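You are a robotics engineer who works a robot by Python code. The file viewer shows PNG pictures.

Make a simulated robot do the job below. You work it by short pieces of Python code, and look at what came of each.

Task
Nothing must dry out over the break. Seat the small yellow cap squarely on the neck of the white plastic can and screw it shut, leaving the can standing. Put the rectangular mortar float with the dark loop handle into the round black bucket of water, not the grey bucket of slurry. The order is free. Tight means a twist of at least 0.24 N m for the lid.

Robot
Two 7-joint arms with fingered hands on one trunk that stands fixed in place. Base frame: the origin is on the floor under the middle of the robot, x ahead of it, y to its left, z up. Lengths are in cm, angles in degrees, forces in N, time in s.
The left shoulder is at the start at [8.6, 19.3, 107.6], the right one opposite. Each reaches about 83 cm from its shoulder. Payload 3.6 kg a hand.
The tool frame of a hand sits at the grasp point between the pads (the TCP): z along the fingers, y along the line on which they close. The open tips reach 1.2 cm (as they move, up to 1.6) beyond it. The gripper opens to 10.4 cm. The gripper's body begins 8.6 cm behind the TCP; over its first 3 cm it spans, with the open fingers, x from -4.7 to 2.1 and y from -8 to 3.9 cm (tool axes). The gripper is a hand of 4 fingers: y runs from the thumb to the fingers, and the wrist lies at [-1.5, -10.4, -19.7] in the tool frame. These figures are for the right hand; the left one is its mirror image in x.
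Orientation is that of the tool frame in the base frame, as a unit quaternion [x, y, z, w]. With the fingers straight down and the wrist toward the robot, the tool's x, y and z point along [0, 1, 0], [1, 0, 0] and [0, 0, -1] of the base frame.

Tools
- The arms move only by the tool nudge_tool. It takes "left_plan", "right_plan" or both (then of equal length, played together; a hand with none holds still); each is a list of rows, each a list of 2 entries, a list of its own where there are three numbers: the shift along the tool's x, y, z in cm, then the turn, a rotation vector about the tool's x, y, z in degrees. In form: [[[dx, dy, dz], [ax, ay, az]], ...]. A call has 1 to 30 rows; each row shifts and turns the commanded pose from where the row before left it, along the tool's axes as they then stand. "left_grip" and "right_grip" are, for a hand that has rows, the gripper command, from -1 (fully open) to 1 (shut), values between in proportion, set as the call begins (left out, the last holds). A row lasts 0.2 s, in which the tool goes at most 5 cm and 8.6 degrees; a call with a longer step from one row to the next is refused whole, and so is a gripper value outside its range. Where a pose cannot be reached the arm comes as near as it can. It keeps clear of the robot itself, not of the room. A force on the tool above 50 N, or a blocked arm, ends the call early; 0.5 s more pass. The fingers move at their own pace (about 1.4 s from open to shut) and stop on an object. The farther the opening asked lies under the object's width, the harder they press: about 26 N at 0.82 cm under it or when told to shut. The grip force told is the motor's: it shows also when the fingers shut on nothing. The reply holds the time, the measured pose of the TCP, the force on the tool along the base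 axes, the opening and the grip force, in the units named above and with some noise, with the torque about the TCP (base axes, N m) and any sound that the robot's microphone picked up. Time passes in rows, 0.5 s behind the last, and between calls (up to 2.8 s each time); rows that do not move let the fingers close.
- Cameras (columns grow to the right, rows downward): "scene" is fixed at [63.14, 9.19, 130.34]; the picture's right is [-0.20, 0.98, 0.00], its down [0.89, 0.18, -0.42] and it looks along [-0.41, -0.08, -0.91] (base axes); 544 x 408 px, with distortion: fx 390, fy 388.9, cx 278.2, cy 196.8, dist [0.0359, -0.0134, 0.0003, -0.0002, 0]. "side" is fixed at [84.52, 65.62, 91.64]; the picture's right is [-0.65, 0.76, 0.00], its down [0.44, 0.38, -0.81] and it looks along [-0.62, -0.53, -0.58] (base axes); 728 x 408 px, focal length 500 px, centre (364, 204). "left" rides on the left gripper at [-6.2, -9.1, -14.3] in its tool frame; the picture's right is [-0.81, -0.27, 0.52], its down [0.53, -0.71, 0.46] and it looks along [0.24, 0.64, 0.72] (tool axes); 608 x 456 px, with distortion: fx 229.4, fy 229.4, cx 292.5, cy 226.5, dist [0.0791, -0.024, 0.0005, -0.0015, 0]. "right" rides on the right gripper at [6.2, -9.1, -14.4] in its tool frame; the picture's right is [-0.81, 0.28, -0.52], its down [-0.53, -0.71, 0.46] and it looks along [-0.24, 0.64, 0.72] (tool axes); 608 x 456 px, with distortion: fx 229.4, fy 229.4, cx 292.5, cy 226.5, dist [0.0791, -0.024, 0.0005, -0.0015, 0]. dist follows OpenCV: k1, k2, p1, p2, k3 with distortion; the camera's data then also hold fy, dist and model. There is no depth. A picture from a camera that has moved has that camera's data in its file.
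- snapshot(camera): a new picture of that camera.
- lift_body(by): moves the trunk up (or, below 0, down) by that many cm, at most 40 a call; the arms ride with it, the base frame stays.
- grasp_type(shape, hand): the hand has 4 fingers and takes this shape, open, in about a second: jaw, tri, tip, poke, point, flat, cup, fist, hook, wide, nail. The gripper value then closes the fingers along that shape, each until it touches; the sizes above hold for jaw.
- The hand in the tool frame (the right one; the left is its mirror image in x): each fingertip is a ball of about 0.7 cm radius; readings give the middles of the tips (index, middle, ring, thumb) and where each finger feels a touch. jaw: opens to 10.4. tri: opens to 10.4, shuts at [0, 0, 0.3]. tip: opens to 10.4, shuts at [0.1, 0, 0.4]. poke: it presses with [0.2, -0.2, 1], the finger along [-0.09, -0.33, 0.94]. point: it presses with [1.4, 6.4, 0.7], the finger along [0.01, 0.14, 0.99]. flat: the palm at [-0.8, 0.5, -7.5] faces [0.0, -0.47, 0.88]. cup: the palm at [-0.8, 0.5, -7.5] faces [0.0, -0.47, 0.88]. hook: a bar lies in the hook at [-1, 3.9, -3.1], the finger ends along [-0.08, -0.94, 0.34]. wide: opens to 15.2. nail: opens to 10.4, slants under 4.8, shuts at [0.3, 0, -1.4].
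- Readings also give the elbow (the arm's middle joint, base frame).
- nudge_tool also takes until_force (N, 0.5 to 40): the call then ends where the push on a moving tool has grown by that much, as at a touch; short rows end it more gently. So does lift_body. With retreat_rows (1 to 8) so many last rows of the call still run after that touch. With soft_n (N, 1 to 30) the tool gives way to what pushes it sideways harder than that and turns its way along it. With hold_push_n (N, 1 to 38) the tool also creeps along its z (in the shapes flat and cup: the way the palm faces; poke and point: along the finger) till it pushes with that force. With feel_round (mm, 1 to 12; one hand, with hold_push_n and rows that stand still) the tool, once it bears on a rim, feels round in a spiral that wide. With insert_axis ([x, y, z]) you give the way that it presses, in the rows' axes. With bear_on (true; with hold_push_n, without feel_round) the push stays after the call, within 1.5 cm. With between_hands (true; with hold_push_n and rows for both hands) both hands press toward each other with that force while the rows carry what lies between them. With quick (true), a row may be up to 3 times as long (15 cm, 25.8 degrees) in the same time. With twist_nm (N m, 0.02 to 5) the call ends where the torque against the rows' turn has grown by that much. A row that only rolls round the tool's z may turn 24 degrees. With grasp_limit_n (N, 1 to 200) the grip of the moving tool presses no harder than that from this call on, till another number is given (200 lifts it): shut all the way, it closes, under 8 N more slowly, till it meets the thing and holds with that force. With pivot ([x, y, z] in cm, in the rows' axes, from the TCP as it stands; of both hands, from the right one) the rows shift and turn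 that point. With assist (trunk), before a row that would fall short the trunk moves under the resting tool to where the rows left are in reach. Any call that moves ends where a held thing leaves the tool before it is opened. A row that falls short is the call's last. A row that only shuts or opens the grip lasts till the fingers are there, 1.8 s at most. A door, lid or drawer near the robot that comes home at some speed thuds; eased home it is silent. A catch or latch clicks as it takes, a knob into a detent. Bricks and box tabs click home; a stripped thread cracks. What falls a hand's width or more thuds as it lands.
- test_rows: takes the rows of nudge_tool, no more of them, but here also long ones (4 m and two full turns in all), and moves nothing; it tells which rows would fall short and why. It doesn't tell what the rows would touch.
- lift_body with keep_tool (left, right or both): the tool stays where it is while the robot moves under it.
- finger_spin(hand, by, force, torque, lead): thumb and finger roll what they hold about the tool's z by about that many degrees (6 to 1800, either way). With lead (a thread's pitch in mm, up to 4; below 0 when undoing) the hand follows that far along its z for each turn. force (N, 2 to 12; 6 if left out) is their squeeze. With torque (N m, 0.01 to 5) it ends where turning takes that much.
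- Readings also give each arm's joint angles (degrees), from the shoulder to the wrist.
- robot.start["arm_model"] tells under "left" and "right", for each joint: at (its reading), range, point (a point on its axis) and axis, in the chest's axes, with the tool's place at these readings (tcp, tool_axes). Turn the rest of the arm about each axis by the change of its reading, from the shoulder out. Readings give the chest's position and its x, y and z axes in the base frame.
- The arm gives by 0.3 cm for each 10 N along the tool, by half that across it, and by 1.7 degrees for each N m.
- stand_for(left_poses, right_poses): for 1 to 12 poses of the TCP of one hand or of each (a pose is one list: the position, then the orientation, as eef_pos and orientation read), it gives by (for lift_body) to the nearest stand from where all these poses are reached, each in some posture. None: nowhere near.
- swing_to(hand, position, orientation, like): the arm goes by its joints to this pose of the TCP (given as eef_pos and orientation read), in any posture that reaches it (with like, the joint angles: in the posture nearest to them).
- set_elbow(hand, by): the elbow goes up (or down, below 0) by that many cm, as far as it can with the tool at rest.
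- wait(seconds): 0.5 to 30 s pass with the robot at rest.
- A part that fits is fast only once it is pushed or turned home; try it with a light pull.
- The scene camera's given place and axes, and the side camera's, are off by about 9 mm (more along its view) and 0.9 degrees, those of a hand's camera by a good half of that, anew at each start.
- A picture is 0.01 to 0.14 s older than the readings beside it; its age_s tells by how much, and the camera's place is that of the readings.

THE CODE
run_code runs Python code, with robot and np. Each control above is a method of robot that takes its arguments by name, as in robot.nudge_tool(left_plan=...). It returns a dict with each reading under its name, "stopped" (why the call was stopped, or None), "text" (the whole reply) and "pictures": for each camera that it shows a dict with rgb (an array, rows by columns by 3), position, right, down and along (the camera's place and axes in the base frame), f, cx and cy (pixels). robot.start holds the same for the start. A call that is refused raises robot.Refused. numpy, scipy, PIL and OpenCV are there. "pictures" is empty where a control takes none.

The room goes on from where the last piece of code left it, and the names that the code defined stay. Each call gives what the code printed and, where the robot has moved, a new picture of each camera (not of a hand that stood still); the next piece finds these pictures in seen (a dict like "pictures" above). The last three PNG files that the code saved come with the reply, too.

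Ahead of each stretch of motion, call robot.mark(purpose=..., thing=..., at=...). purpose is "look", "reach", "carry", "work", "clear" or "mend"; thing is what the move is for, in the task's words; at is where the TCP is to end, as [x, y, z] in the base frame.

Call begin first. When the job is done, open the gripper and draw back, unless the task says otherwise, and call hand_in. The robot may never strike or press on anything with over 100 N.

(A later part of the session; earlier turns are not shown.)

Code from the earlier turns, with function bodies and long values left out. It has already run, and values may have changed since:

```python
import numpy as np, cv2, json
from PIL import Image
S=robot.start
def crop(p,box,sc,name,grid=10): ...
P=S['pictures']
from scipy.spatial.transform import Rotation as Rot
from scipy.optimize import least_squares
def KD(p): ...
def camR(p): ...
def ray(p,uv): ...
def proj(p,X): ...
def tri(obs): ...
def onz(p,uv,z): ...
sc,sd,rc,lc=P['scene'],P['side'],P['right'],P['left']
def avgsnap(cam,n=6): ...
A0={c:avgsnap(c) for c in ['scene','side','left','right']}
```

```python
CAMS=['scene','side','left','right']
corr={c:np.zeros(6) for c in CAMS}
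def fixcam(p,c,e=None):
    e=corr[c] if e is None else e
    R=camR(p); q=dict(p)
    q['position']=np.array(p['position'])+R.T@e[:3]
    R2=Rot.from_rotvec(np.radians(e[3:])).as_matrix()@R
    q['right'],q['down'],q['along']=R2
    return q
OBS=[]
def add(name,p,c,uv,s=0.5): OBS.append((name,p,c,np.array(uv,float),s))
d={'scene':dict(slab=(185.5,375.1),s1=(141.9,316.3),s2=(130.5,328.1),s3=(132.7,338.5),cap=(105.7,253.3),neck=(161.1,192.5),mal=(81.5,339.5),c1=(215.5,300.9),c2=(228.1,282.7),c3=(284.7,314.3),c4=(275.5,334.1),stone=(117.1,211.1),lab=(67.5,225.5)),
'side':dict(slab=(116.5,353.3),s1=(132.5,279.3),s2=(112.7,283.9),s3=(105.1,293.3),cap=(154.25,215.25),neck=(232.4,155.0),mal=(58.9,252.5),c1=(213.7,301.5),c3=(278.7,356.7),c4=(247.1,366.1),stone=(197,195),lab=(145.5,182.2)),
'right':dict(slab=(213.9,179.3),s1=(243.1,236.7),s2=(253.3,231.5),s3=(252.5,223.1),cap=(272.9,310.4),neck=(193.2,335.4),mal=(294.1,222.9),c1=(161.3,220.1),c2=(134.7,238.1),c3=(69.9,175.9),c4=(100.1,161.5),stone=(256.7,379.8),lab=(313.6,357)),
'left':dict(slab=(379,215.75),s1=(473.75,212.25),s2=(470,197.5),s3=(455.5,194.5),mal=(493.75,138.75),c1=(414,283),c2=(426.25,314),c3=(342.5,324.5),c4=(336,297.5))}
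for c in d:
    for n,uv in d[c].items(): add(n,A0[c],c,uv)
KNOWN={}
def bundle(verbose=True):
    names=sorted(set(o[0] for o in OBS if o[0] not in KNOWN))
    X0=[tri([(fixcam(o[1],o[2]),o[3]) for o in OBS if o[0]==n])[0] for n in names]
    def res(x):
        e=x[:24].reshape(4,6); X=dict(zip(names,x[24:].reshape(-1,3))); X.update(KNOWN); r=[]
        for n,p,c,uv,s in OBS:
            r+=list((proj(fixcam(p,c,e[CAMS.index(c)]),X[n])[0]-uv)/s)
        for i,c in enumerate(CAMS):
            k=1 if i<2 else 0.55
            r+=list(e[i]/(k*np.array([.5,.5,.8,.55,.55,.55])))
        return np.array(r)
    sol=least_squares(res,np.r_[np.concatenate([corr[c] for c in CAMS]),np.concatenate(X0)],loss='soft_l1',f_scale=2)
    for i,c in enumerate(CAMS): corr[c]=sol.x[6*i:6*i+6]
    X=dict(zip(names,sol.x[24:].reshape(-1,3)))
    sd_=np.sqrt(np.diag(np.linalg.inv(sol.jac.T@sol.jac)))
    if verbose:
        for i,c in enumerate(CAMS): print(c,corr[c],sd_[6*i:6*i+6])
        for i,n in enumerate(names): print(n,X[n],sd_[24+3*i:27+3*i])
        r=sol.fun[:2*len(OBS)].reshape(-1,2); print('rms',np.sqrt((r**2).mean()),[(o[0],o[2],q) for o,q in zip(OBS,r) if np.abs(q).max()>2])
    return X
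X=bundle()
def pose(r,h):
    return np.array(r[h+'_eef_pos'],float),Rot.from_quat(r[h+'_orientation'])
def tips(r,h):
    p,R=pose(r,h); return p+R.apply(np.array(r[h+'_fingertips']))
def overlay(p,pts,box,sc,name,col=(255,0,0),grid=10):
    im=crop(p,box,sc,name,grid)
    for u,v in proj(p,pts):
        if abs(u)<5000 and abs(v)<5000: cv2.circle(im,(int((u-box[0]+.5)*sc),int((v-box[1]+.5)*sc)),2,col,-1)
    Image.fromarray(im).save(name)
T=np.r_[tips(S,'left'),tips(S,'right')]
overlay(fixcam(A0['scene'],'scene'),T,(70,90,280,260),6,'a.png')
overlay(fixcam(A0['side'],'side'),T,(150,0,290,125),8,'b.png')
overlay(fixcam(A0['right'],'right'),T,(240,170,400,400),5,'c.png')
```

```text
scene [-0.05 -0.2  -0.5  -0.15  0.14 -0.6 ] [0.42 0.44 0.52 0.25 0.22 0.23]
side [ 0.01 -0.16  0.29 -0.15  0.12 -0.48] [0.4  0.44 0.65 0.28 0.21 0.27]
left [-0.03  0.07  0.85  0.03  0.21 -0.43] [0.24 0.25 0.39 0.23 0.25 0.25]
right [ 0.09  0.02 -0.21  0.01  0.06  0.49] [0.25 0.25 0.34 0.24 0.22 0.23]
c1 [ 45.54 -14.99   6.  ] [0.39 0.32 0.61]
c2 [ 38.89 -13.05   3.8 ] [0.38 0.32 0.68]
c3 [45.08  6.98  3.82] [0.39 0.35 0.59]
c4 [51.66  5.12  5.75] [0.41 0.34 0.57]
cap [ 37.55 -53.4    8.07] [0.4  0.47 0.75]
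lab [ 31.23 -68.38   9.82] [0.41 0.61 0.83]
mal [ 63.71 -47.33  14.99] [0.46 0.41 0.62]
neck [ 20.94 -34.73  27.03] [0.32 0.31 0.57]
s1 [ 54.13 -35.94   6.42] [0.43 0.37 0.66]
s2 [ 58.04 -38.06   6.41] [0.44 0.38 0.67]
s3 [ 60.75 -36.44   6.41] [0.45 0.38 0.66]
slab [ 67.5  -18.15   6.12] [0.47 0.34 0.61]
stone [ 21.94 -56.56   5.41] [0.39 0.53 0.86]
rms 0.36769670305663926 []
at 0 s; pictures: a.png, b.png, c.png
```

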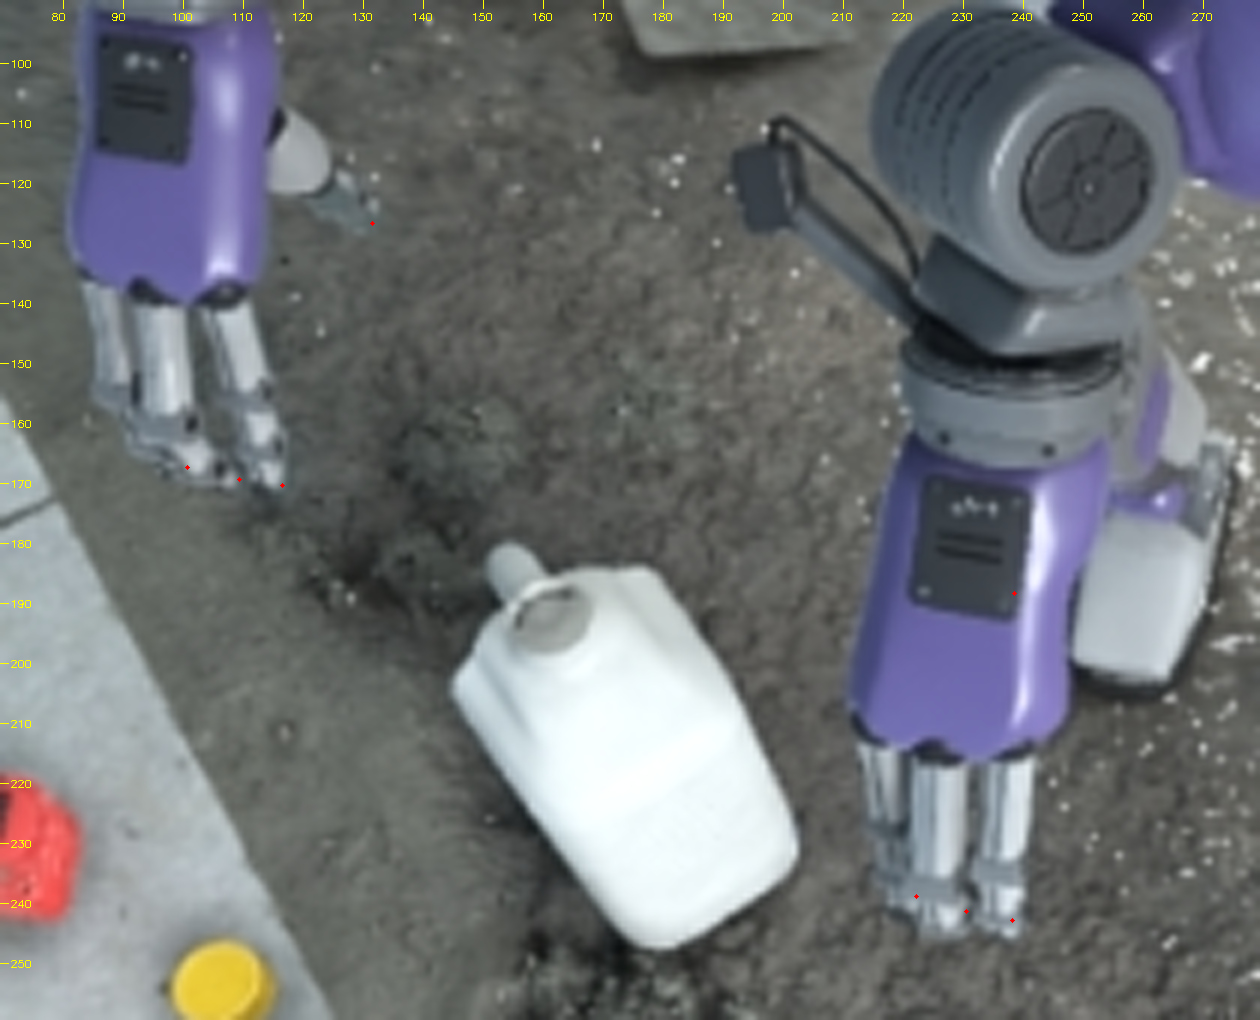

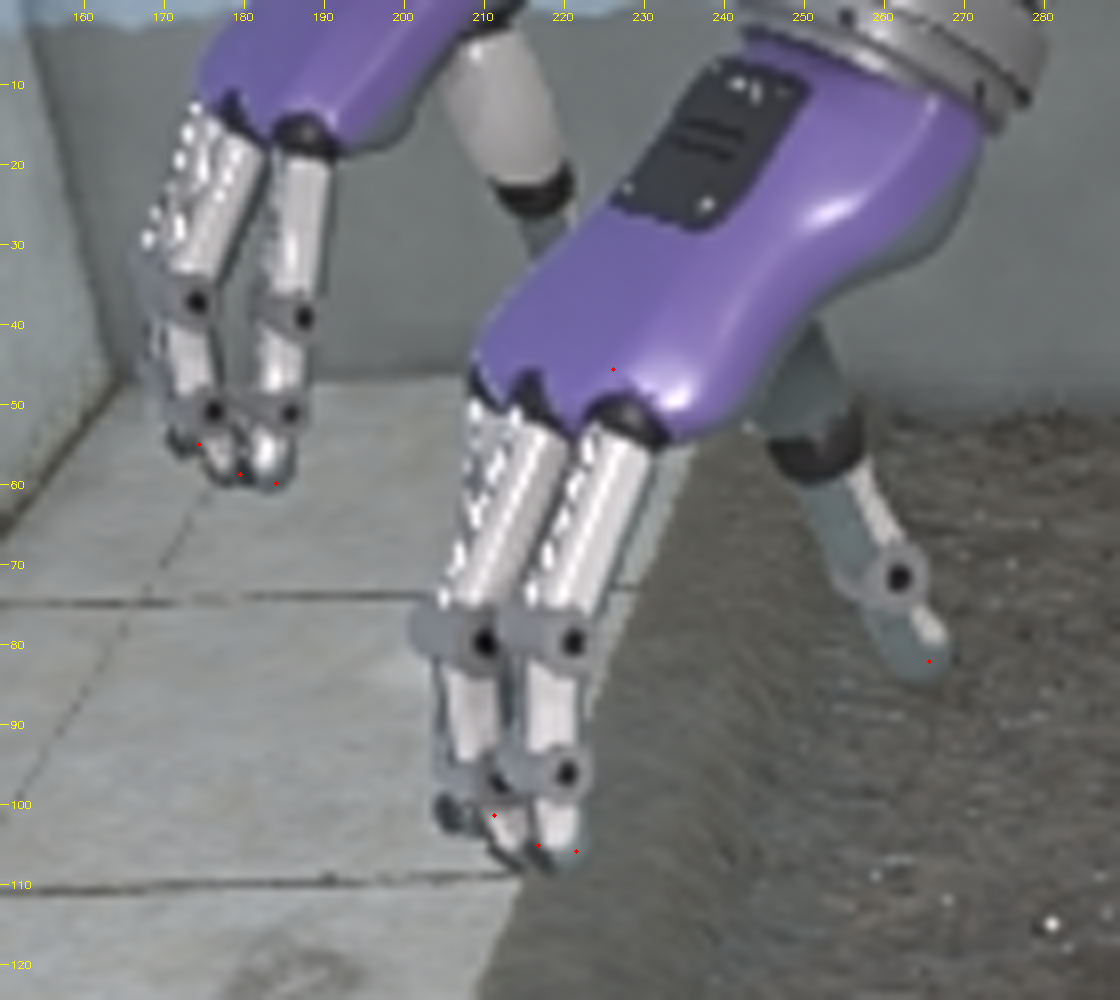

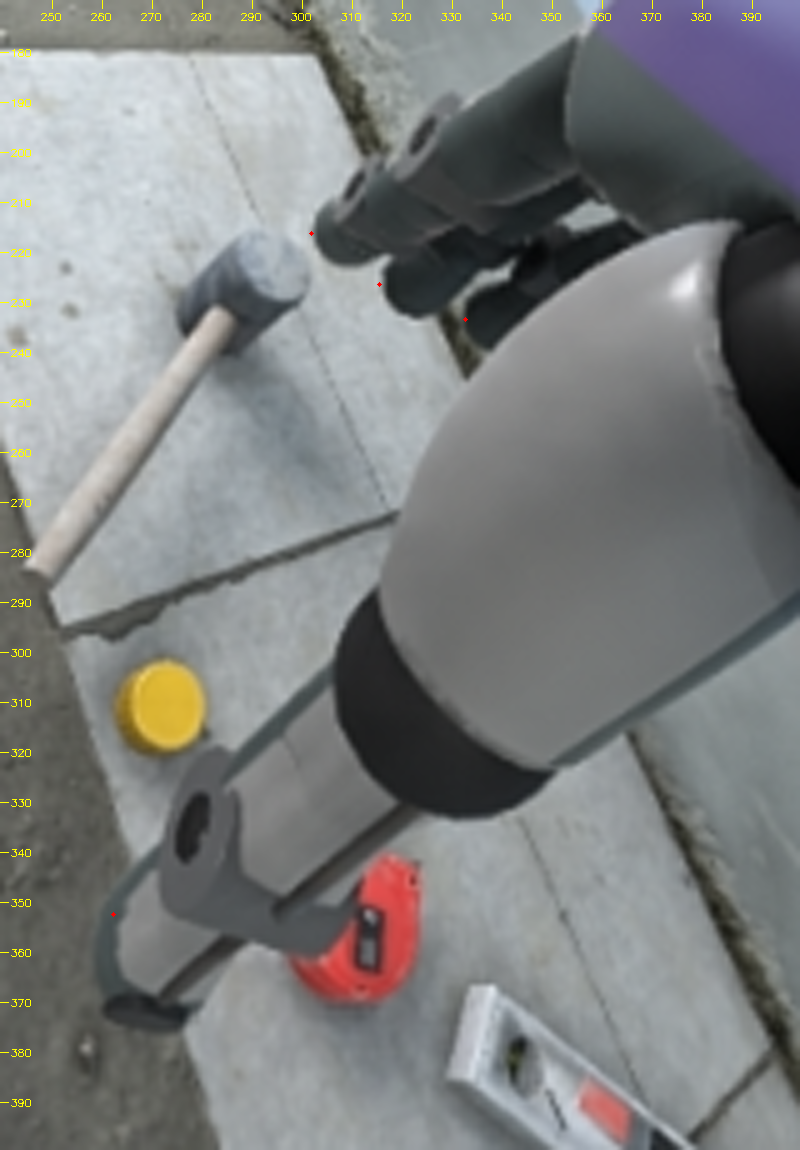

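```python
overlay(A0['left'],T,(220,150,360,390),5,'a.png')
overlay(A0['right'],T,(240,170,400,400),5,'b.png')
print(proj(A0['left'],T[:4]),proj(A0['right'],T[4:]))
print(proj(A0['scene'],T),proj(A0['side'],T))
```

```text
[[281.23 217.59]
 [267.51 226.98]
 [251.47 233.  ]
 [318.84 354.05]] [[302.47 216.28]
 [316.31 226.59]
 [333.67 233.51]
 [264.02 355.12]]
[[220.3  236.65]
 [228.6  239.15]
 [236.29 240.82]
 [237.2  185.93]
 [114.6  166.56]
 [107.26 165.53]
 [ 98.64 163.4 ]
 [130.14 122.8 ]] [[211.57  98.16]
 [217.03 101.94]
 [221.72 102.73]
 [265.94  79.4 ]
 [184.46  56.61]
 [180.04  55.4 ]
 [174.84  51.63]
 [226.62  42.66]]
at 0 s; pictures: a.png, b.png
```

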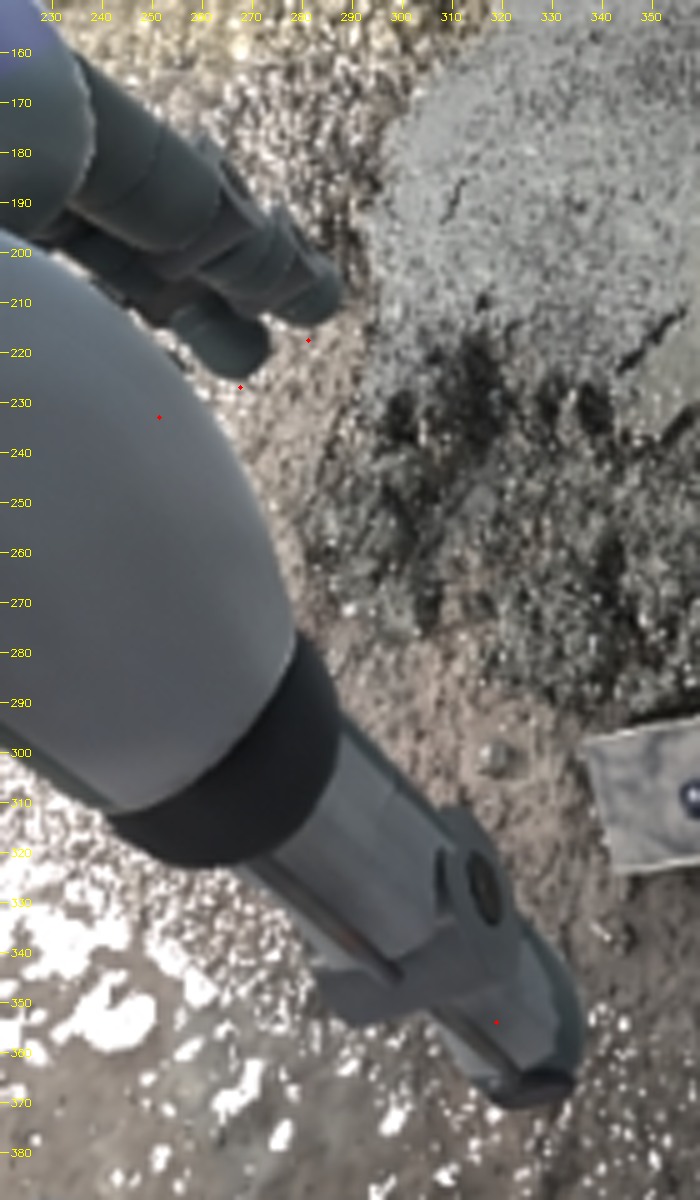

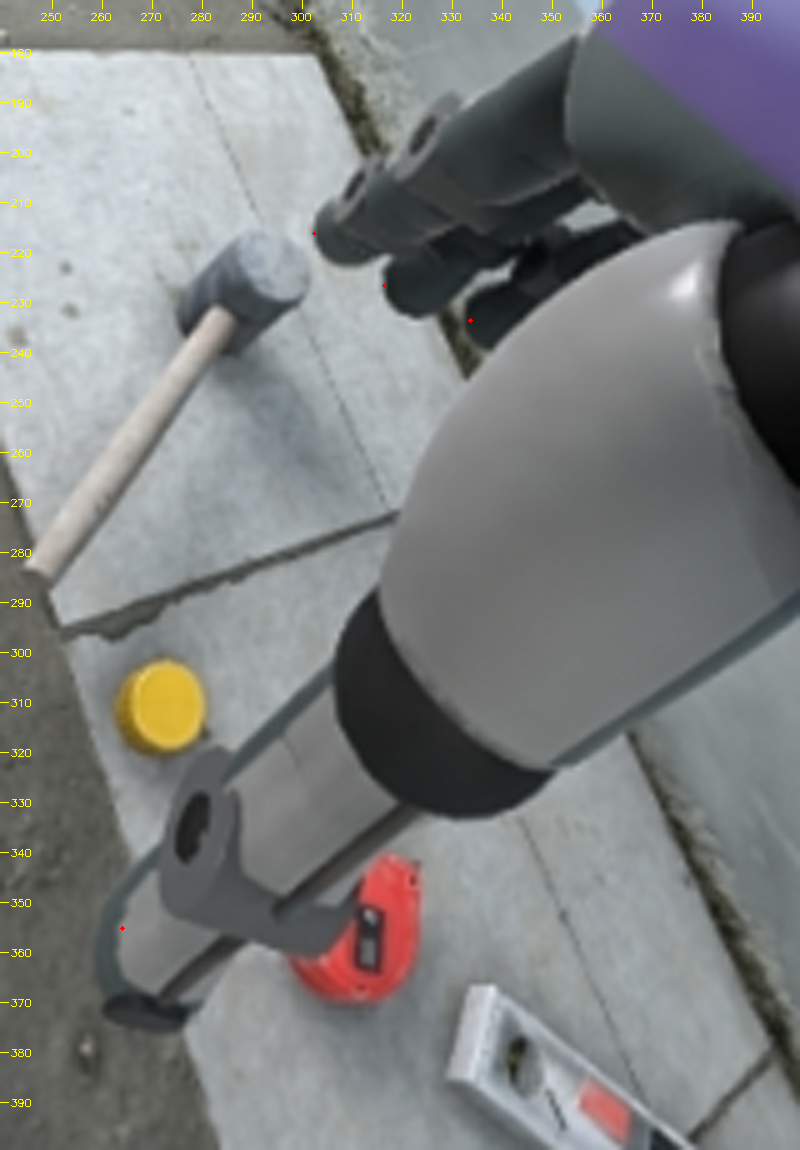

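```python
tl,tr=tips(S,'left'),tips(S,'right')
for i in range(4): KNOWN['tl%d'%i]=tl[i]; KNOWN['tr%d'%i]=tr[i]
add('tr0',A0['right'],'right',(308,218),2.5); add('tr1',A0['right'],'right',(322,228),2.5); add('tr3',A0['right'],'right',(266,360),3.5)
add('tl0',A0['left'],'left',(282,210),2.5); add('tl1',A0['left'],'left',(268,220.5),2.5); add('tl3',A0['left'],'left',(328,355),3.5)
add('tl0',A0['side'],'side',(210.5,102),2.5); add('tl1',A0['side'],'side',(215.5,105),1.5);add('tl2',A0['side'],'side',(220,105.5),1.5);add('tl3',A0['side'],'side',(264.5,81.5),1.2)
add('tr0',A0['side'],'side',(183.5,58.5),1.5);add('tr1',A0['side'],'side',(178.5,58),1.5)
add('tl2',A0['scene'],'scene',(236.5,242.5),1.5);add('tl1',A0['scene'],'scene',(227.5,242.5),1.5)
add('tr0',A0['scene'],'scene',(114.5,168.5),1.5);add('tr3',A0['scene'],'scene',(130,125.5),1.2)
for c,uv in dict(scene=(235.5,289.1),side=(239.1,291.9),right=(126.5,208.1),left=(396,304.5)).items(): add('hA',A0[c],c,uv,2)
for c,uv in dict(scene=(261.1,305.1),side=(254.5,318.5),right=(98.5,179.6),left=(359,309)).items(): add('hB',A0[c],c,uv,2)
for c,uv in dict(scene=(229.1,294.9),side=(233.9,303.5),right=(140,222),left=(410.5,300.5)).items(): add('fA',A0[c],c,uv,2)
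for c,uv in dict(scene=(263.1,313.1),side=(253.5,339)).items(): add('fB',A0[c],c,uv,2)
X=bundle()
F={c:fixcam(A0[c],c) for c in CAMS}
# bucket rim
rs=[(397,202),(420,207),(440,222),(450,245),(440,287),(420,296),(400,297),(375,290),(357,270),(350.5,245),(357,218),(375,206)]
rd=[(450,242.5),(480,247),(510,262),(530,283),(537,305),(530,327),(500,355),(470,355.5),(440,351),(410,337),(390,315),(382,295),(388,270),(400,255),(420,246)]
def fitcirc(sets,x0):
    def res(x):
        return np.array([np.linalg.norm(onz(p,uv,x[2])[:2]-x[:2])-x[3] for p,L in sets for uv in L])
    s=least_squares(res,x0,loss='soft_l1',f_scale=.3); return s.x,np.std(s.fun)
print('rim',fitcirc([(F['scene'],rs),(F['side'],rd)],[27,37,26,14]))
ws=[(392,221.5),(410,226),(425,240),(432,257),(431,273),(365,232),(355,246),(377,224)]
wd=[(440,285),(420,289),(400,303),(470,289),(495,302),(510,318),(516,335)]
print('water',fitcirc([(F['scene'],ws),(F['side'],wd)],[27,37,16,12]))
for c,L in dict(right=[(265.8,310.5),(280.3,310.4),(272.9,301.8),(272.9,319.3)],side=[(145.3,216.5),(163,214)],scene=[(98,254.5),(113.3,252.3)]).items():
    print(c,'cap r',[round(np.linalg.norm(onz(F[c],uv,X['cap'][2])-X['cap']),2) for uv in L])
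for c,L in dict(right=[(178.5,338),(208,331),(196,320.5),(191,350.5)],side=[(224,156.5),(240.7,154.2)]).items():
    print(c,'neck r',[round(np.linalg.norm(onz(F[c],uv,X['neck'][2])-X['neck']),2) for uv in L])
```

```text
scene [ 0.1  -0.13 -0.06 -0.18  0.05 -0.4 ] [0.33 0.35 0.41 0.2  0.2  0.18]
side [ 0.17 -0.27  0.4  -0.09  0.06 -0.21] [0.3  0.37 0.55 0.21 0.16 0.21]
left [-0.12  0.49  1.11  0.09  0.34 -0.39] [0.14 0.15 0.21 0.22 0.22 0.19]
right [-0.24 -0.15  0.01 -0.    0.31  0.52] [0.14 0.15 0.18 0.21 0.2  0.19]
c1 [ 45.39 -14.49   6.01] [0.2  0.2  0.35]
c2 [ 38.76 -12.56   3.83] [0.2  0.2  0.46]
c3 [44.86  7.39  3.89] [0.22 0.23 0.36]
c4 [51.44  5.55  5.8 ] [0.23 0.23 0.36]
cap [ 37.53 -52.75   7.99] [0.2  0.3  0.43]
fA [ 42.42 -11.15   5.19] [0.32 0.33 0.63]
fB [46.06  0.78  5.46] [0.53 0.67 1.17]
hA [41.66 -8.39 10.4 ] [0.3  0.31 0.57]
hB [44.49  0.09 10.12] [0.31 0.31 0.54]
lab [ 31.27 -67.67   9.72] [0.21 0.4  0.49]
mal [ 63.58 -46.69  14.83] [0.24 0.27 0.36]
neck [ 20.98 -34.24  27.01] [0.14 0.16 0.27]
s1 [ 54.   -35.33   6.35] [0.22 0.24 0.39]
s2 [ 57.89 -37.44   6.33] [0.23 0.25 0.39]
s3 [ 60.59 -35.82   6.33] [0.24 0.25 0.39]
slab [ 67.28 -17.58   6.07] [0.26 0.23 0.38]
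stone [ 21.99 -55.91   5.39] [0.21 0.34 0.5 ]
rms 0.36550000062991 []
rim (array([24.24, 35.92, 26.12, 13.92]), np.float64(0.25242110156409614))
water (array([24.6 , 36.32, 17.08, 11.51]), np.float64(0.18360909356292518))
right cap r [np.float64(2.25), np.float64(2.32), np.float64(2.32), np.float64(2.3)]
side cap r [np.float64(2.36), np.float64(2.36)]
scene cap r [np.float64(2.48), np.float64(2.32)]
right neck r [np.float64(2.01), np.float64(2.18), np.float64(2.1), np.float64(2.01)]
side neck r [np.float64(2.13), np.float64(2.11)]
at 0 s; pictures: none, as the robot has not moved
```

```python
R0=Rot.from_matrix(np.array([[0,1,0],[1,0,0],[0,0,-1.]]).T)
def Rz(a): return Rot.from_euler('z',a,degrees=True)
def Rv(ax,a): ax=np.array(ax,float); return Rot.from_rotvec(np.radians(a)*ax/np.linalg.norm(ax))
def P7(p,R): return [float(v) for v in list(p)+list(R.as_quat())]
def show(r): print(r['text'] if isinstance(r,dict) and 'text' in r else r)
for yaw in [-90,-45,0,45,90]:
    print('cap',yaw,end=' ');show(robot.stand_for(right_poses=[P7([37.5,-52.75,7],Rz(yaw)*R0)]))
print('float',end=' ');show(robot.stand_for(left_poses=[P7([43.3,-4,9.6],Rz(-17)*R0)]))
print('bucket',end=' ');show(robot.stand_for(left_poses=[P7([24.4,36,12],Rz(0)*Rv([0,1,0],25)*R0)]))
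# can outline
print(tri([(F['scene'],(145,204.5)),(F['right'],(224.3,335.8))]))
print(tri([(F['scene'],(177,184)),(F['right'],(149.5,374))]))
print(tri([(F['scene'],(154.5,183)),(F['right'],(197,385))]))
for z in [0,1,2,3]:
    print(z,[onz(F['side'],uv,z)[:2] for uv in [(224,248),(230,250),(245,249.7),(258,248),(263,243)]],[onz(F['scene'],uv,z)[:2] for uv in [(175,245.5),(181,247.3),(190,243),(201,235),(202.5,231)]])
for z in [0,1,2]:
    print(z,[round(np.linalg.norm(onz(F['scene'],uv,z)[:2]-[24.5,36.2]),1) for uv in [(353,284),(358,291),(367,298),(378,301.5),(392,301)]])
```

```text
cap -90 by: None
cap -45 by: None
cap 0 by: None
cap 45 by: None
cap 90 by: None
float by: None
bucket by: -30.0
(array([ 23.78, -39.89,  21.91]), [[-0.1, 0.0], [-0.1, 0.0]])
(array([ 15.28, -32.2 ,  22.19]), [[0.5, -0.2], [1.4, -0.4]])
(array([ 16.1 , -39.45,  21.66]), [[0.2, -0.0], [0.5, -0.1]])
0 [array([ 28.51, -34.96]), array([ 27.94, -32.97]), array([ 25.13, -29.87]), array([ 22.28, -27.66]), array([ 19.94, -28.3 ])] [array([ 28.82, -34.41]), array([ 29.06, -32.17]), array([ 26.97, -29.56]), array([ 23.41, -26.6 ]), array([ 21.86, -26.49])]
1 [array([ 29.12, -33.86]), array([ 28.56, -31.89]), array([ 25.77, -28.83]), array([ 22.96, -26.65]), array([ 20.64, -27.27])] [array([ 29.08, -34.07]), array([ 29.32, -31.85]), array([ 27.25, -29.26]), array([ 23.71, -26.32]), array([ 22.18, -26.21])]
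2 [array([ 29.73, -32.77]), array([ 29.17, -30.82]), array([ 26.41, -27.79]), array([ 23.63, -25.63]), array([ 21.34, -26.25])] [array([ 29.34, -33.74]), array([ 29.58, -31.54]), array([ 27.52, -28.96]), array([ 24.01, -26.05]), array([ 22.49, -25.94])]
3 [array([ 30.33, -31.67]), array([ 29.78, -29.74]), array([ 27.06, -26.75]), array([ 24.3 , -24.62]), array([ 22.04, -25.23])] [array([ 29.61, -33.4 ]), array([ 29.84, -31.22]), array([ 27.8 , -28.66]), array([ 24.32, -25.77]), array([ 22.81, -25.66])]
0 [np.float64(10.3), np.float64(10.3), np.float64(10.3), np.float64(10.1), np.float64(10.2)]
1 [np.float64(10.6), np.float64(10.6), np.float64(10.5), np.float64(10.3), np.float64(10.3)]
2 [np.float64(10.8), np.float64(10.9), np.float64(10.8), np.float64(10.6), np.float64(10.4)]
at 0 s; pictures: scene, side
```

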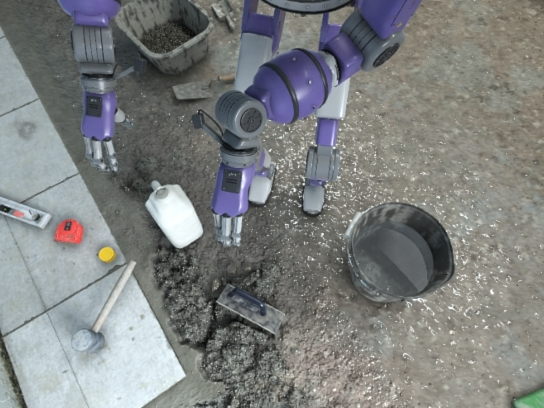

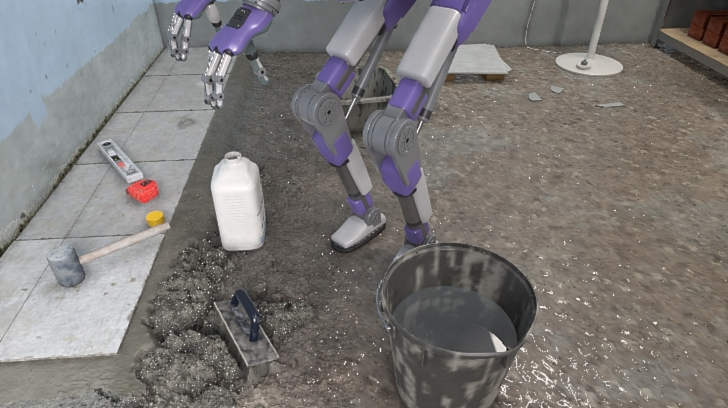

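```python
import time
def Rt(yaw,pitch=0,roll=0):
    # yaw about base z; pitch>0: fingers lean outward (tool z toward tool +y); roll about tool y
    return Rz(yaw)*R0*Rot.from_euler('x',-pitch,degrees=True)*Rot.from_euler('y',roll,degrees=True)
print(Rt(0,20).apply([0,0,1]))
def sf(h,p,R):
    r=robot.stand_for(**{h+'_poses':[P7(p,R)]}); return r.get('by')
t0=time.time()
for pit in [0,10,20]:
    print('cap pitch',pit,[(y,sf('right',[37.5,-52.75,7],Rt(y,pit))) for y in [-75,-60,-45,-30]])
for z in [9,11,13,16]:
    print('cap z',z,[(y,sf('right',[37.5,-52.75,z],Rt(y,0))) for y in [-55]])
for pit in [-15,0,10,20]:
    print('float L',pit,[(ro,sf('left',[43.3,-4,9.6],Rt(-17,pit,ro))) for ro in [-20,0,20]])
    print('float R',pit,[(ro,sf('right',[43.3,-4,9.6],Rt(-17,pit,ro))) for ro in [-20,0,20]])
print(time.time()-t0)
```

```text
[ 0.34  0.   -0.94]
cap pitch 0 [(-75, None), (-60, None), (-45, None), (-30, None)]
cap pitch 10 [(-75, None), (-60, None), (-45, None), (-30, None)]
cap pitch 20 [(-75, None), (-60, None), (-45, None), (-30, None)]
cap z 9 [(-55, -30.0)]
cap z 11 [(-55, -30.0)]
cap z 13 [(-55, -30.0)]
cap z 16 [(-55, -30.0)]
float L -15 [(-20, -30.0), (0, -30.0), (20, None)]
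float R -15 [(-20, None), (0, None), (20, None)]
float L 0 [(-20, None), (0, None), (20, None)]
float R 0 [(-20, None), (0, None), (20, None)]
float L 10 [(-20, None), (0, None), (20, None)]
float R 10 [(-20, None), (0, None), (20, None)]
float L 20 [(-20, None), (0, None), (20, None)]
float R 20 [(-20, None), (0, None), (20, None)]
6.886748313903809
at 0 s; pictures: scene, side
```

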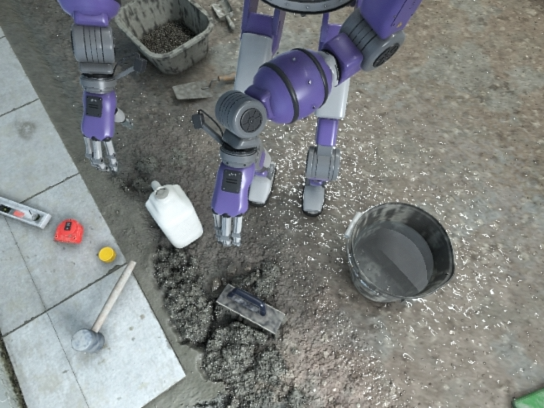

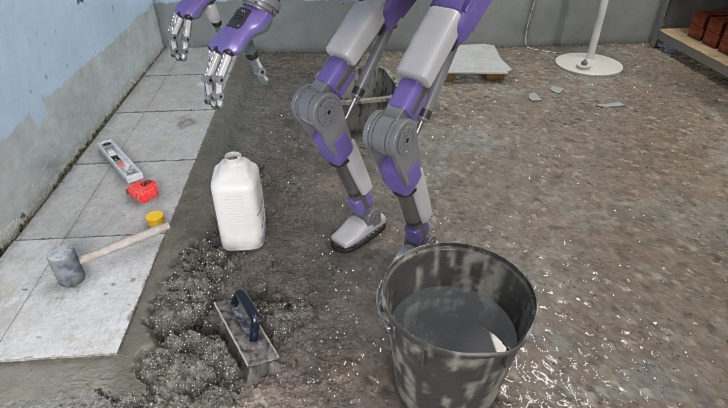

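```python
AM=S['arm_model']
def fk(h,q,chest,full=False):
    m=AM[h]; cp,cR=chest
    R=np.eye(3); t=np.zeros(3); pts=[]
    for a,p,q0,qi in zip(m['axis'],m['point'],m['at'],q):
        a=np.array(a)/np.linalg.norm(a); p=np.array(p)
        pts.append(cp+cR@(R@p+t))
        Ri=Rot.from_rotvec(a*np.radians(qi-q0)).as_matrix()
        t=R@(p-Ri@p)+t; R=R@Ri
    pos=cp+cR@(R@np.array(m['tcp'])+t); Rm=cR@R@np.array(m['tool_axes']).T
    return (pos,Rot.from_matrix(Rm),np.array(pts)) if full else (pos,Rot.from_matrix(Rm))
def chest(r): return np.array(r['chest position'],float),np.array(r['chest axes'],float).T
p,R,pts=fk('right',S['right_joint angles'],chest(S),True); print(p,R.as_quat(),pts,R.inv().apply(pts[5]-p))
W={'right':np.array([-1.5,-10.4,-19.7]),'left':np.array([1.5,-10.4,-19.7])}
ws_=[]
for x,y,yaw in [(37.5,-52.75,-55),(25,-20,0),(45,-20,0),(60,-20,0),(20,-55,-90),(40,-5,20),(5,-45,-90)]:
    R=Rt(yaw,-12); lo,hi=-5,30
    for i in range(8):
        m=(lo+hi)/2
        if sf('right',[x,y,m],R) is None: lo=m
        else: hi=m
    w=np.array([x,y,hi])+R.apply(W['right']); ws_.append(w); print(x,y,hi,w)
ws_=np.array(ws_)
s=least_squares(lambda v:np.linalg.norm(ws_-[v[0],-19.26,v[1]],axis=1)-v[2],[20,80,59],loss='soft_l1',f_scale=.3); print(s.x,s.fun)
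```

```text
[ 22.81 -35.2   54.67] [ 0.71  0.71  0.   -0.  ] [[  8.55 -12.45 107.51]
 [  8.55 -19.25 107.51]
 [  2.53 -25.37 103.79]
 [ -9.8  -39.93  92.75]
 [ -3.4  -40.17  85.51]
 [ 12.35 -36.76  74.38]
 [ 15.67 -36.74  69.99]] [ -1.5  -10.44 -19.72]
37.5 -52.75 10.0390625 [ 32.79 -48.63  31.47]
25 -20 -0.8984375 [ 18.92 -21.5   20.53]
45 -20 3.75 [ 38.92 -21.5   25.18]
60 -20 13.3203125 [ 53.92 -21.5   34.75]
20 -55 7.3046875 [ 18.5  -48.92  28.74]
40 -5 19.3359375 [34.8  -8.49 40.77]
5 -45 4.0234375 [  3.5  -38.92  25.46]
[15.94 77.95 57.47] [  0.03   0.07   0.13   0.09   0.05 -14.41  -0.05]
at 0 s; pictures: scene, side
```

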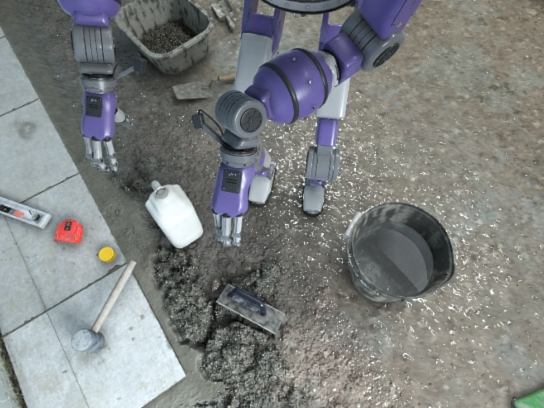

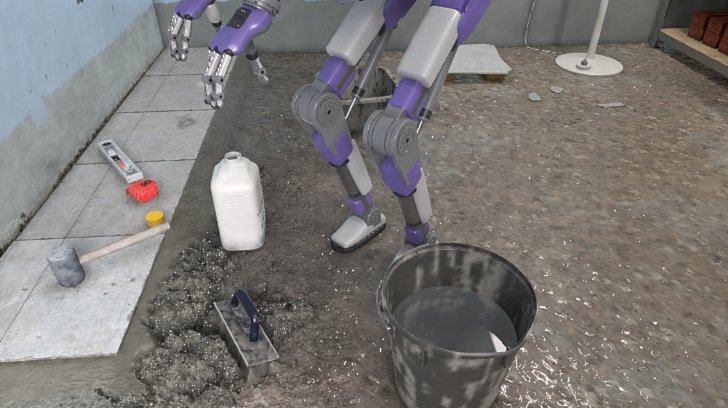

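```python
for e in [2,5,10,15,20,30,40]:
    q=list(S['right_joint angles']); q[3]=e
    p,R,pts=fk('right',q,chest(S),True); print(e,np.linalg.norm(pts[5]-pts[1]))
def row(pa,Ra,pb,Rb):
    return [[float(v) for v in Ra.inv().apply(np.array(pb)-pa)],[float(v) for v in np.degrees((Ra.inv()*Rb).as_rotvec())]]
pr,Rr=pose(S,'right')
sh=np.array([8.55,-19.25,107.5]); d=np.array([21.5,-33.5,-70.4]); d/=np.linalg.norm(d); R=Rt(-55,0)
for L in [57,58,59,59.5,60]:
    p=sh+d*L-R.apply(W['right'])
    print(L);show(robot.test_rows(right_plan=[row(pr,Rr,p,R)]))
show(robot.test_rows(right_plan=[row(pr,Rr,[37.5,-52.75,7],R)]))
```

```text
2 60.09946218573167
5 60.204044243880084
10 60.286780578157945
15 60.2549404928432
20 60.10858556373585
30 59.4736718855756
40 58.38689980934355
57
every row is in reach
right fingertips at the last pose, as now bent (base frame): [[34.6, -55.0, 37.9], [33.2, -56.0, 37.8], [31.9, -57.0, 38.2], [27.4, -45.7, 38.1]]
58
every row is in reach
right fingertips at the last pose, as now bent (base frame): [[34.8, -55.4, 37.1], [33.5, -56.4, 37.0], [32.1, -57.4, 37.4], [27.7, -46.1, 37.2]]
59
every row is in reach
right fingertips at the last pose, as now bent (base frame): [[35.1, -55.8, 36.2], [33.8, -56.8, 36.1], [32.4, -57.8, 36.5], [27.9, -46.5, 36.3]]
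59.5
every row is in reach
right fingertips at the last pose, as now bent (base frame): [[35.2, -56.0, 35.8], [33.9, -57.0, 35.7], [32.5, -58.0, 36.1], [28.1, -46.7, 35.9]]
60
every row is in reach
right fingertips at the last pose, as now bent (base frame): [[35.4, -56.2, 35.3], [34.0, -57.2, 35.2], [32.6, -58.2, 35.6], [28.2, -46.9, 35.5]]
right hand would fall short: row 1 (row 1: the arm is stretched; short by 28.2 cm and 29.0 degrees; the last pose is in reach with the trunk moved by -30.0 cm; with assist the robot looks for a place from which the rows are in reach)
right fingertips at the last pose, as now bent (base frame): [[41.1, -57.1, 6.7], [39.8, -58.2, 6.6], [38.4, -59.2, 7.0], [33.9, -47.9, 6.9]]
at 0 s; pictures: scene, side
```

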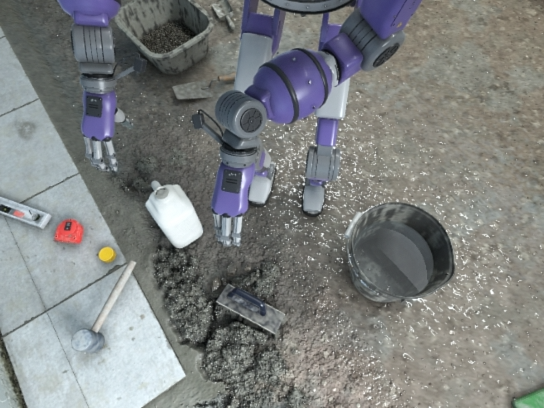

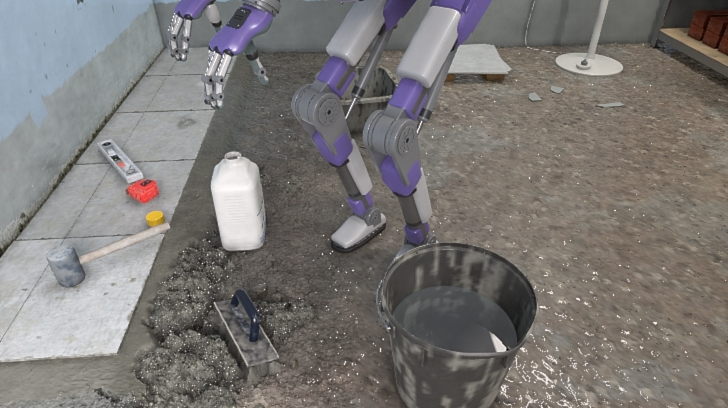

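```python
nF=np.array([.67,.74,0]); nF/=np.linalg.norm(nF); sF=np.array([nF[1],-nF[0],0])
neck=X['neck'].copy()
def Ryz(y,z):
    z=np.array(z,float); z/=np.linalg.norm(z); y=np.array(y,float); y-=z*(y@z); y/=np.linalg.norm(y)
    return Rot.from_matrix(np.array([np.cross(y,z),y,z]).T)
shL=np.array([16,19.26,77.6])
for zz in [20,23]:
  for el in [35,50,65]:
    for sg in [1,-1]:
      for pit in [0,-20]:
        z=-nF*np.cos(np.radians(el))+np.array([0,0,-1])*np.sin(np.radians(el))
        R=Ryz(sg*sF,z)*Rot.from_euler('x',-pit,degrees=True)
        p=np.r_[neck[:2],zz]+nF*3
        w=p+R.apply(W['left']); dist=np.linalg.norm(w-shL)
        print(zz,el,sg,pit,w,round(dist,1),sf('left',p,R) if dist<60 else '-')
```

```text
20 35 1 0 [ 26.69 -12.44  30.07] 58.1 None
20 35 1 -20 [ 33.45 -15.94  31.43] 60.6 -
20 35 -1 0 [ 40.96 -27.67  32.53] 69.7 -
20 35 -1 -20 [ 36.8  -21.29  33.89] 63.1 -
20 50 1 0 [ 24.55 -14.8   34.13] 55.9 None
20 50 1 -20 [ 31.04 -18.61  35.94] 58.3 None
20 50 -1 0 [ 38.43 -30.46  36.06] 68.6 -
20 50 -1 -20 [ 33.99 -24.39  37.87] 61.7 -
20 65 1 0 [ 21.78 -17.86  37.22] 55.2 None
20 65 1 -20 [ 27.92 -22.06  39.37] 57.5 None
20 65 -1 0 [ 35.38 -33.83  38.49] 68.7 -
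20 65 -1 -20 [ 30.59 -28.15  40.64] 61.9 -
23 35 1 0 [ 26.69 -12.44  33.07] 55.7 None
23 35 1 -20 [ 33.45 -15.94  34.43] 58.4 None
23 35 -1 0 [ 40.96 -27.67  35.53] 67.8 -
23 35 -1 -20 [ 36.8  -21.29  36.89] 61.1 -
23 50 1 0 [ 24.55 -14.8   37.13] 53.6 None
23 50 1 -20 [ 31.04 -18.61  38.94] 56.2 None
23 50 -1 0 [ 38.43 -30.46  39.06] 66.8 -
23 50 -1 -20 [ 33.99 -24.39  40.87] 59.8 None
23 65 1 0 [ 21.78 -17.86  40.22] 53.0 None
23 65 1 -20 [ 27.92 -22.06  42.37] 55.6 None
23 65 -1 0 [ 35.38 -33.83  41.49] 67.1 -
23 65 -1 -20 [ 30.59 -28.15  43.64] 60.1 -
at 0 s; pictures: scene, side
```

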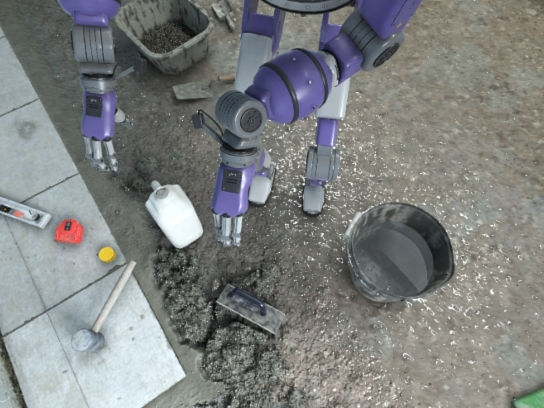

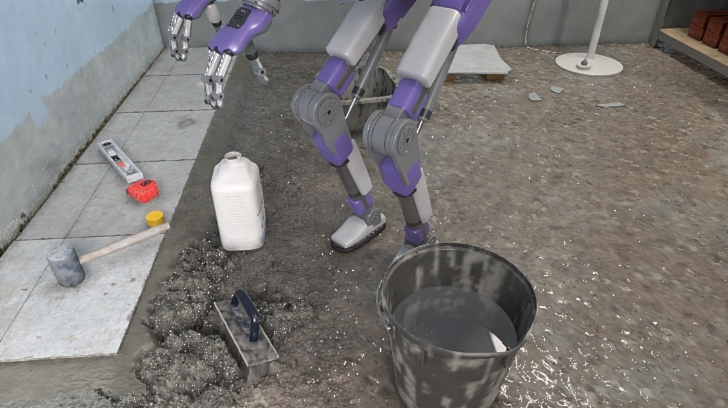

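```python
from scipy.spatial.transform import Slerp, RotationSpline
from scipy.interpolate import CubicSpline, PchipInterpolator
LAST=S
def dense(way,n=400):
    ps=np.array([w[0] for w in way],float); Rs=Rot.concatenate([w[1] for w in way])
    seg=[max(np.linalg.norm(ps[i+1]-ps[i])/5,np.degrees((Rs[i].inv()*Rs[i+1]).magnitude())/8.6,1e-3) for i in range(len(way)-1)]
    t=np.r_[0,np.cumsum(seg)]; tt=np.linspace(0,t[-1],n)
    if len(way)==2: return ps[0]+np.outer(tt/t[-1],ps[1]-ps[0]),Slerp(t,Rs)(tt)
    rv=np.array([(Rs[0].inv()*Rs[i]).as_rotvec() for i in range(len(way))])
    return PchipInterpolator(t,ps)(tt),Rs[0]*Rot.from_rotvec(PchipInterpolator(t,rv)(tt))
def plan(way,v=4.0,w=7.5,n=None,ease=True):
    ps,Rs=dense(way)
    c=np.maximum(np.linalg.norm(np.diff(ps,axis=0),axis=1)/v,np.degrees((Rs[:-1].inv()*Rs[1:]).magnitude())/w)+1e-9
    s=np.r_[0,np.cumsum(c)]
    def prof(n):
        k=np.ones(n)
        if ease and n>=4: k[0]=.5;k[-1]=.35;k[-2]=.75
        return k
    if n is None:
        n=1
        while prof(n).sum()<s[-1]: n+=1
    k=np.r_[0,np.cumsum(prof(n))]; k=k/k[-1]*s[-1]
    idx=np.interp(k,s,np.arange(len(s)))
    pk=np.array([np.interp(idx,np.arange(len(s)),ps[:,j]) for j in range(3)]).T
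    Rk=Slerp(np.arange(len(s)),Rs)(np.clip(idx,0,len(s)-1))
    return [row(pk[i],Rk[i],pk[i+1],Rk[i+1]) for i in range(n)]
def brief(r,hands=('left','right')):
    print('t',r['t'],'stopped',r['stopped'])
    for h in hands:
        print(h,r[h+'_eef_pos'],r[h+'_orientation'],'F',r[h+'_contact_force'],'T',r[h+'_torque'],'open',r[h+'_opening'],'ff',r[h+'_finger_force'],'q',r[h+'_joint angles'])
def do(**k):
    global LAST
    LAST=robot.nudge_tool(**k); return LAST
for pit in [-15,-10,-5,0]:
    print(pit,[(z,sf('left',[43.3,-4,z],Rt(-17,pit,0)),robot.stand_for(left_poses=[P7([43.3,-4,9.6],Rt(-17,-15,0)),P7([43.3,-4,z],Rt(-17,pit,0))])['by']) for z in [10,12,16,22,26]])
pL=np.array([43.3,-4,55.]);RL=Rt(-17,-10); pR=np.array([37.5,-52.75,50.]);RR=Rt(-55)
rl=plan([pose(S,'left'),(pL,RL)]); rr=plan([pose(S,'right'),(pR,RR)]); n=max(len(rl),len(rr))
rl=plan([pose(S,'left'),(pL,RL)],n=n); rr=plan([pose(S,'right'),(pR,RR)],n=n); print(n)
show(robot.test_rows(left_plan=rl,right_plan=rr))
```

```text
-15 [(10, -30.0, -30.0), (12, -30.0, -30.0), (16, -30.0, -30.0), (22, -30.0, -30.0), (26, -30.0, -30.0)]
-10 [(10, None, None), (12, None, None), (16, None, None), (22, -20.0, None), (26, -20.0, None)]
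-5 [(10, None, None), (12, None, None), (16, None, None), (22, None, None), (26, -20.0, None)]
0 [(10, None, None), (12, None, None), (16, None, None), (22, None, None), (26, None, None)]
9
every row is in reach
left fingertips at the last pose, as now bent (base frame): [[48.6, -6.2, 53.7], [49.2, -4.6, 53.6], [49.8, -3.0, 54.0], [37.8, -2.3, 55.8]]
right fingertips at the last pose, as now bent (base frame): [[41.2, -57.2, 49.8], [39.9, -58.3, 49.7], [38.5, -59.3, 50.1], [34.0, -48.0, 49.9]]
at 0 s; pictures: scene, side
```

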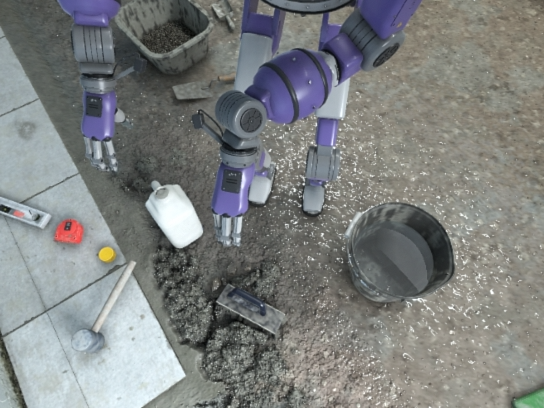

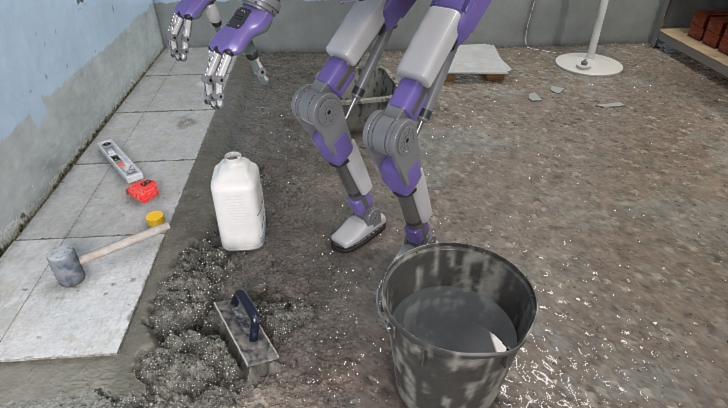

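```python
for pit in [-12,-15,-18,-22,-28]:
    print(pit,[(ro,sf('left',[43.3,-4,9.8],Rt(-17,pit,ro))) for ro in [-30,-20,-10,0,10]])
print(Rt(-17,-15,-15).apply(W['left']),Rt(-17,-15,-15).apply([0,0,1]))
for yaw in [-17,15,45,75]:
    print('bucket',yaw,[((pit,ro),sf('left',[24.4,36,12],Rt(yaw,pit,ro))) for pit in [-15,-28] for ro in [-15,0,15]])
for yy,xx in [(5,43),(15,42),(22,38),(30,32),(36,26)]:
    print(xx,yy,robot.stand_for(left_poses=[P7([43.3,-4,9.6],Rt(-17,-15,0)),P7([xx,yy,38],Rt(-17,-20,0))])['by'],sf('left',[xx,yy,58],Rt(-17,-20,0)))
```

```text
-12 [(-30, -30.0), (-20, -30.0), (-10, -30.0), (0, None), (10, None)]
-15 [(-30, -30.0), (-20, -30.0), (-10, -30.0), (0, -30.0), (10, None)]
-18 [(-30, -30.0), (-20, -30.0), (-10, -30.0), (0, -30.0), (10, None)]
-22 [(-30, -30.0), (-20, -30.0), (-10, -30.0), (0, -30.0), (10, None)]
-28 [(-30, None), (-20, -30.0), (-10, -30.0), (0, None), (10, None)]
[-3.08  7.79 20.7 ] [-0.31 -0.17 -0.93]
bucket -17 [((-15, -15), -30.0), ((-15, 0), -30.0), ((-15, 15), -30.0), ((-28, -15), -30.0), ((-28, 0), -30.0), ((-28, 15), -30.0)]
bucket 15 [((-15, -15), -30.0), ((-15, 0), -30.0), ((-15, 15), -30.0), ((-28, -15), -30.0), ((-28, 0), -30.0), ((-28, 15), -30.0)]
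bucket 45 [((-15, -15), -30.0), ((-15, 0), -30.0), ((-15, 15), -30.0), ((-28, -15), -30.0), ((-28, 0), -30.0), ((-28, 15), -30.0)]
bucket 75 [((-15, -15), -30.0), ((-15, 0), -30.0), ((-15, 15), -30.0), ((-28, -15), -30.0), ((-28, 0), -30.0), ((-28, 15), -30.0)]
43 5 -30.0 0.0
42 15 -30.0 0.0
38 22 -30.0 0.0
32 30 -30.0 0.0
26 36 -30.0 0.0
at 0 s; pictures: scene, side
```

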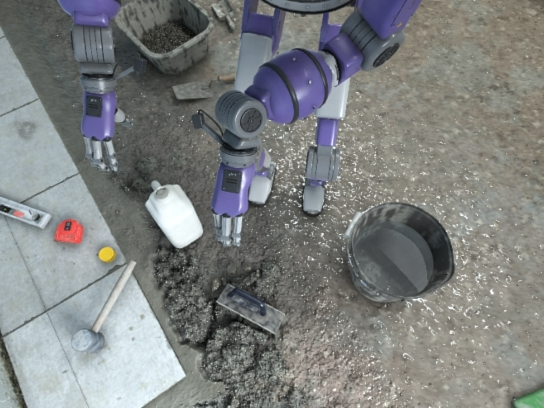

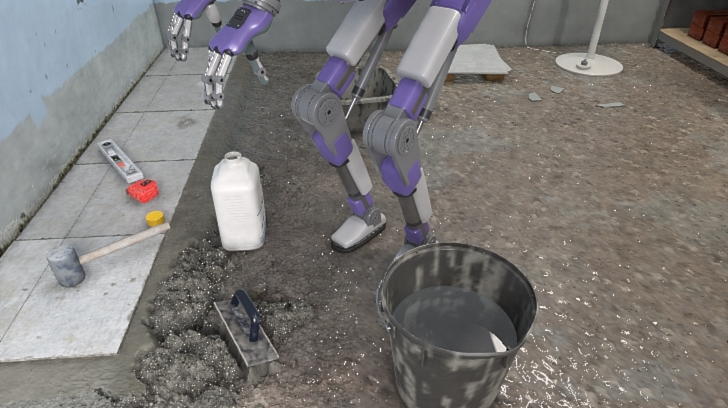

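```python
print([(z,robot.stand_for(left_poses=[P7([43.3,-4,9.8],Rt(-17,-15,-25)),P7([43.3,-4,z],Rt(-17,-15,-25))])['by']) for z in [16,22,25]])
pL=np.array([43.4,-4,53.]);RL=Rt(-17,-15,-25); pR=np.array([37.5,-52.75,50.]);RR=Rt(-55)
rl=plan([pose(S,'left'),(pL,RL)]); rr=plan([pose(S,'right'),(pR,RR)]); n=max(len(rl),len(rr))
rl=plan([pose(S,'left'),(pL,RL)],n=n); rr=plan([pose(S,'right'),(pR,RR)],n=n)
t=robot.test_rows(left_plan=rl,right_plan=rr); show(t)
if 'every row' in t['text']:
    robot.mark(purpose='reach',thing='mortar float (left hand), yellow cap (right hand)',at=[43.4,-4,22.4])
    r=do(left_plan=rl,right_plan=rr,left_grip=-0.3,right_grip=-0.5); show(r)
    R1=r; A1={c:avgsnap(c,3) for c in CAMS}
```

```text
[(16, -30.0), (22, -30.0), (25, -30.0)]
every row is in reach
left fingertips at the last pose, as now bent (base frame): [[48.6, -6.3, 51.5], [49.0, -4.8, 50.7], [49.5, -3.2, 50.3], [38.0, -2.4, 54.4]]
right fingertips at the last pose, as now bent (base frame): [[41.2, -57.2, 49.8], [39.9, -58.3, 49.7], [38.5, -59.3, 50.1], [34.0, -48.0, 49.9]]
t: 2.4
left_eef_pos: [43.34, -4.02, 52.95]
left_orientation: [0.761, 0.598, -0.248, 0.027]
left_contact_force: [0.7, -0.3, 0.2]
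left_torque: [0.0, -0.03, 0.0]
left_opening: 6.99
left_finger_force: 0.0
left_shape: jaw
left_fingertips: [[-0.66, 3.96, 0.38], [1.06, 4.12, 0.45], [2.7, 4.09, -0.02], [-0.02, -4.16, 0.37]]
left_joint angles: [48.5, 12.7, -43.6, 81.0, 30.8, -53.9, 29.3]
left_elbow: [18.23, 23.99, 78.21]
right_eef_pos: [37.33, -52.67, 50.02]
right_orientation: [0.954, 0.299, 0.0, -0.002]
right_contact_force: [-0.5, 0.1, -0.2]
right_torque: [0.02, 0.01, -0.01]
right_opening: 7.73
right_finger_force: 0.0
right_shape: jaw
right_fingertips: [[0.56, 4.61, 0.4], [-1.08, 4.53, 0.43], [-2.65, 4.75, 0.0], [0.02, -4.71, 0.29]]
right_joint angles: [21.8, 26.3, 16.7, 77.3, 1.9, -46.2, 48.2]
right_elbow: [5.48, -33.86, 79.89]
left joints allow a turn about the tool's z of: [70.0, -110.0]
right joints allow a turn about the tool's z of: [100.0, -40.0]
trunk travel left (down, up): [-30.6, 23.0]
chest position: [6.89, 0.01, 108.61]
chest axes: [[0.8295, 0.0, -0.5585], [0.0, 1.0, 0.0], [0.5585, 0.0, 0.8295]]
at 2 s; pictures: scene, right, left, side
```

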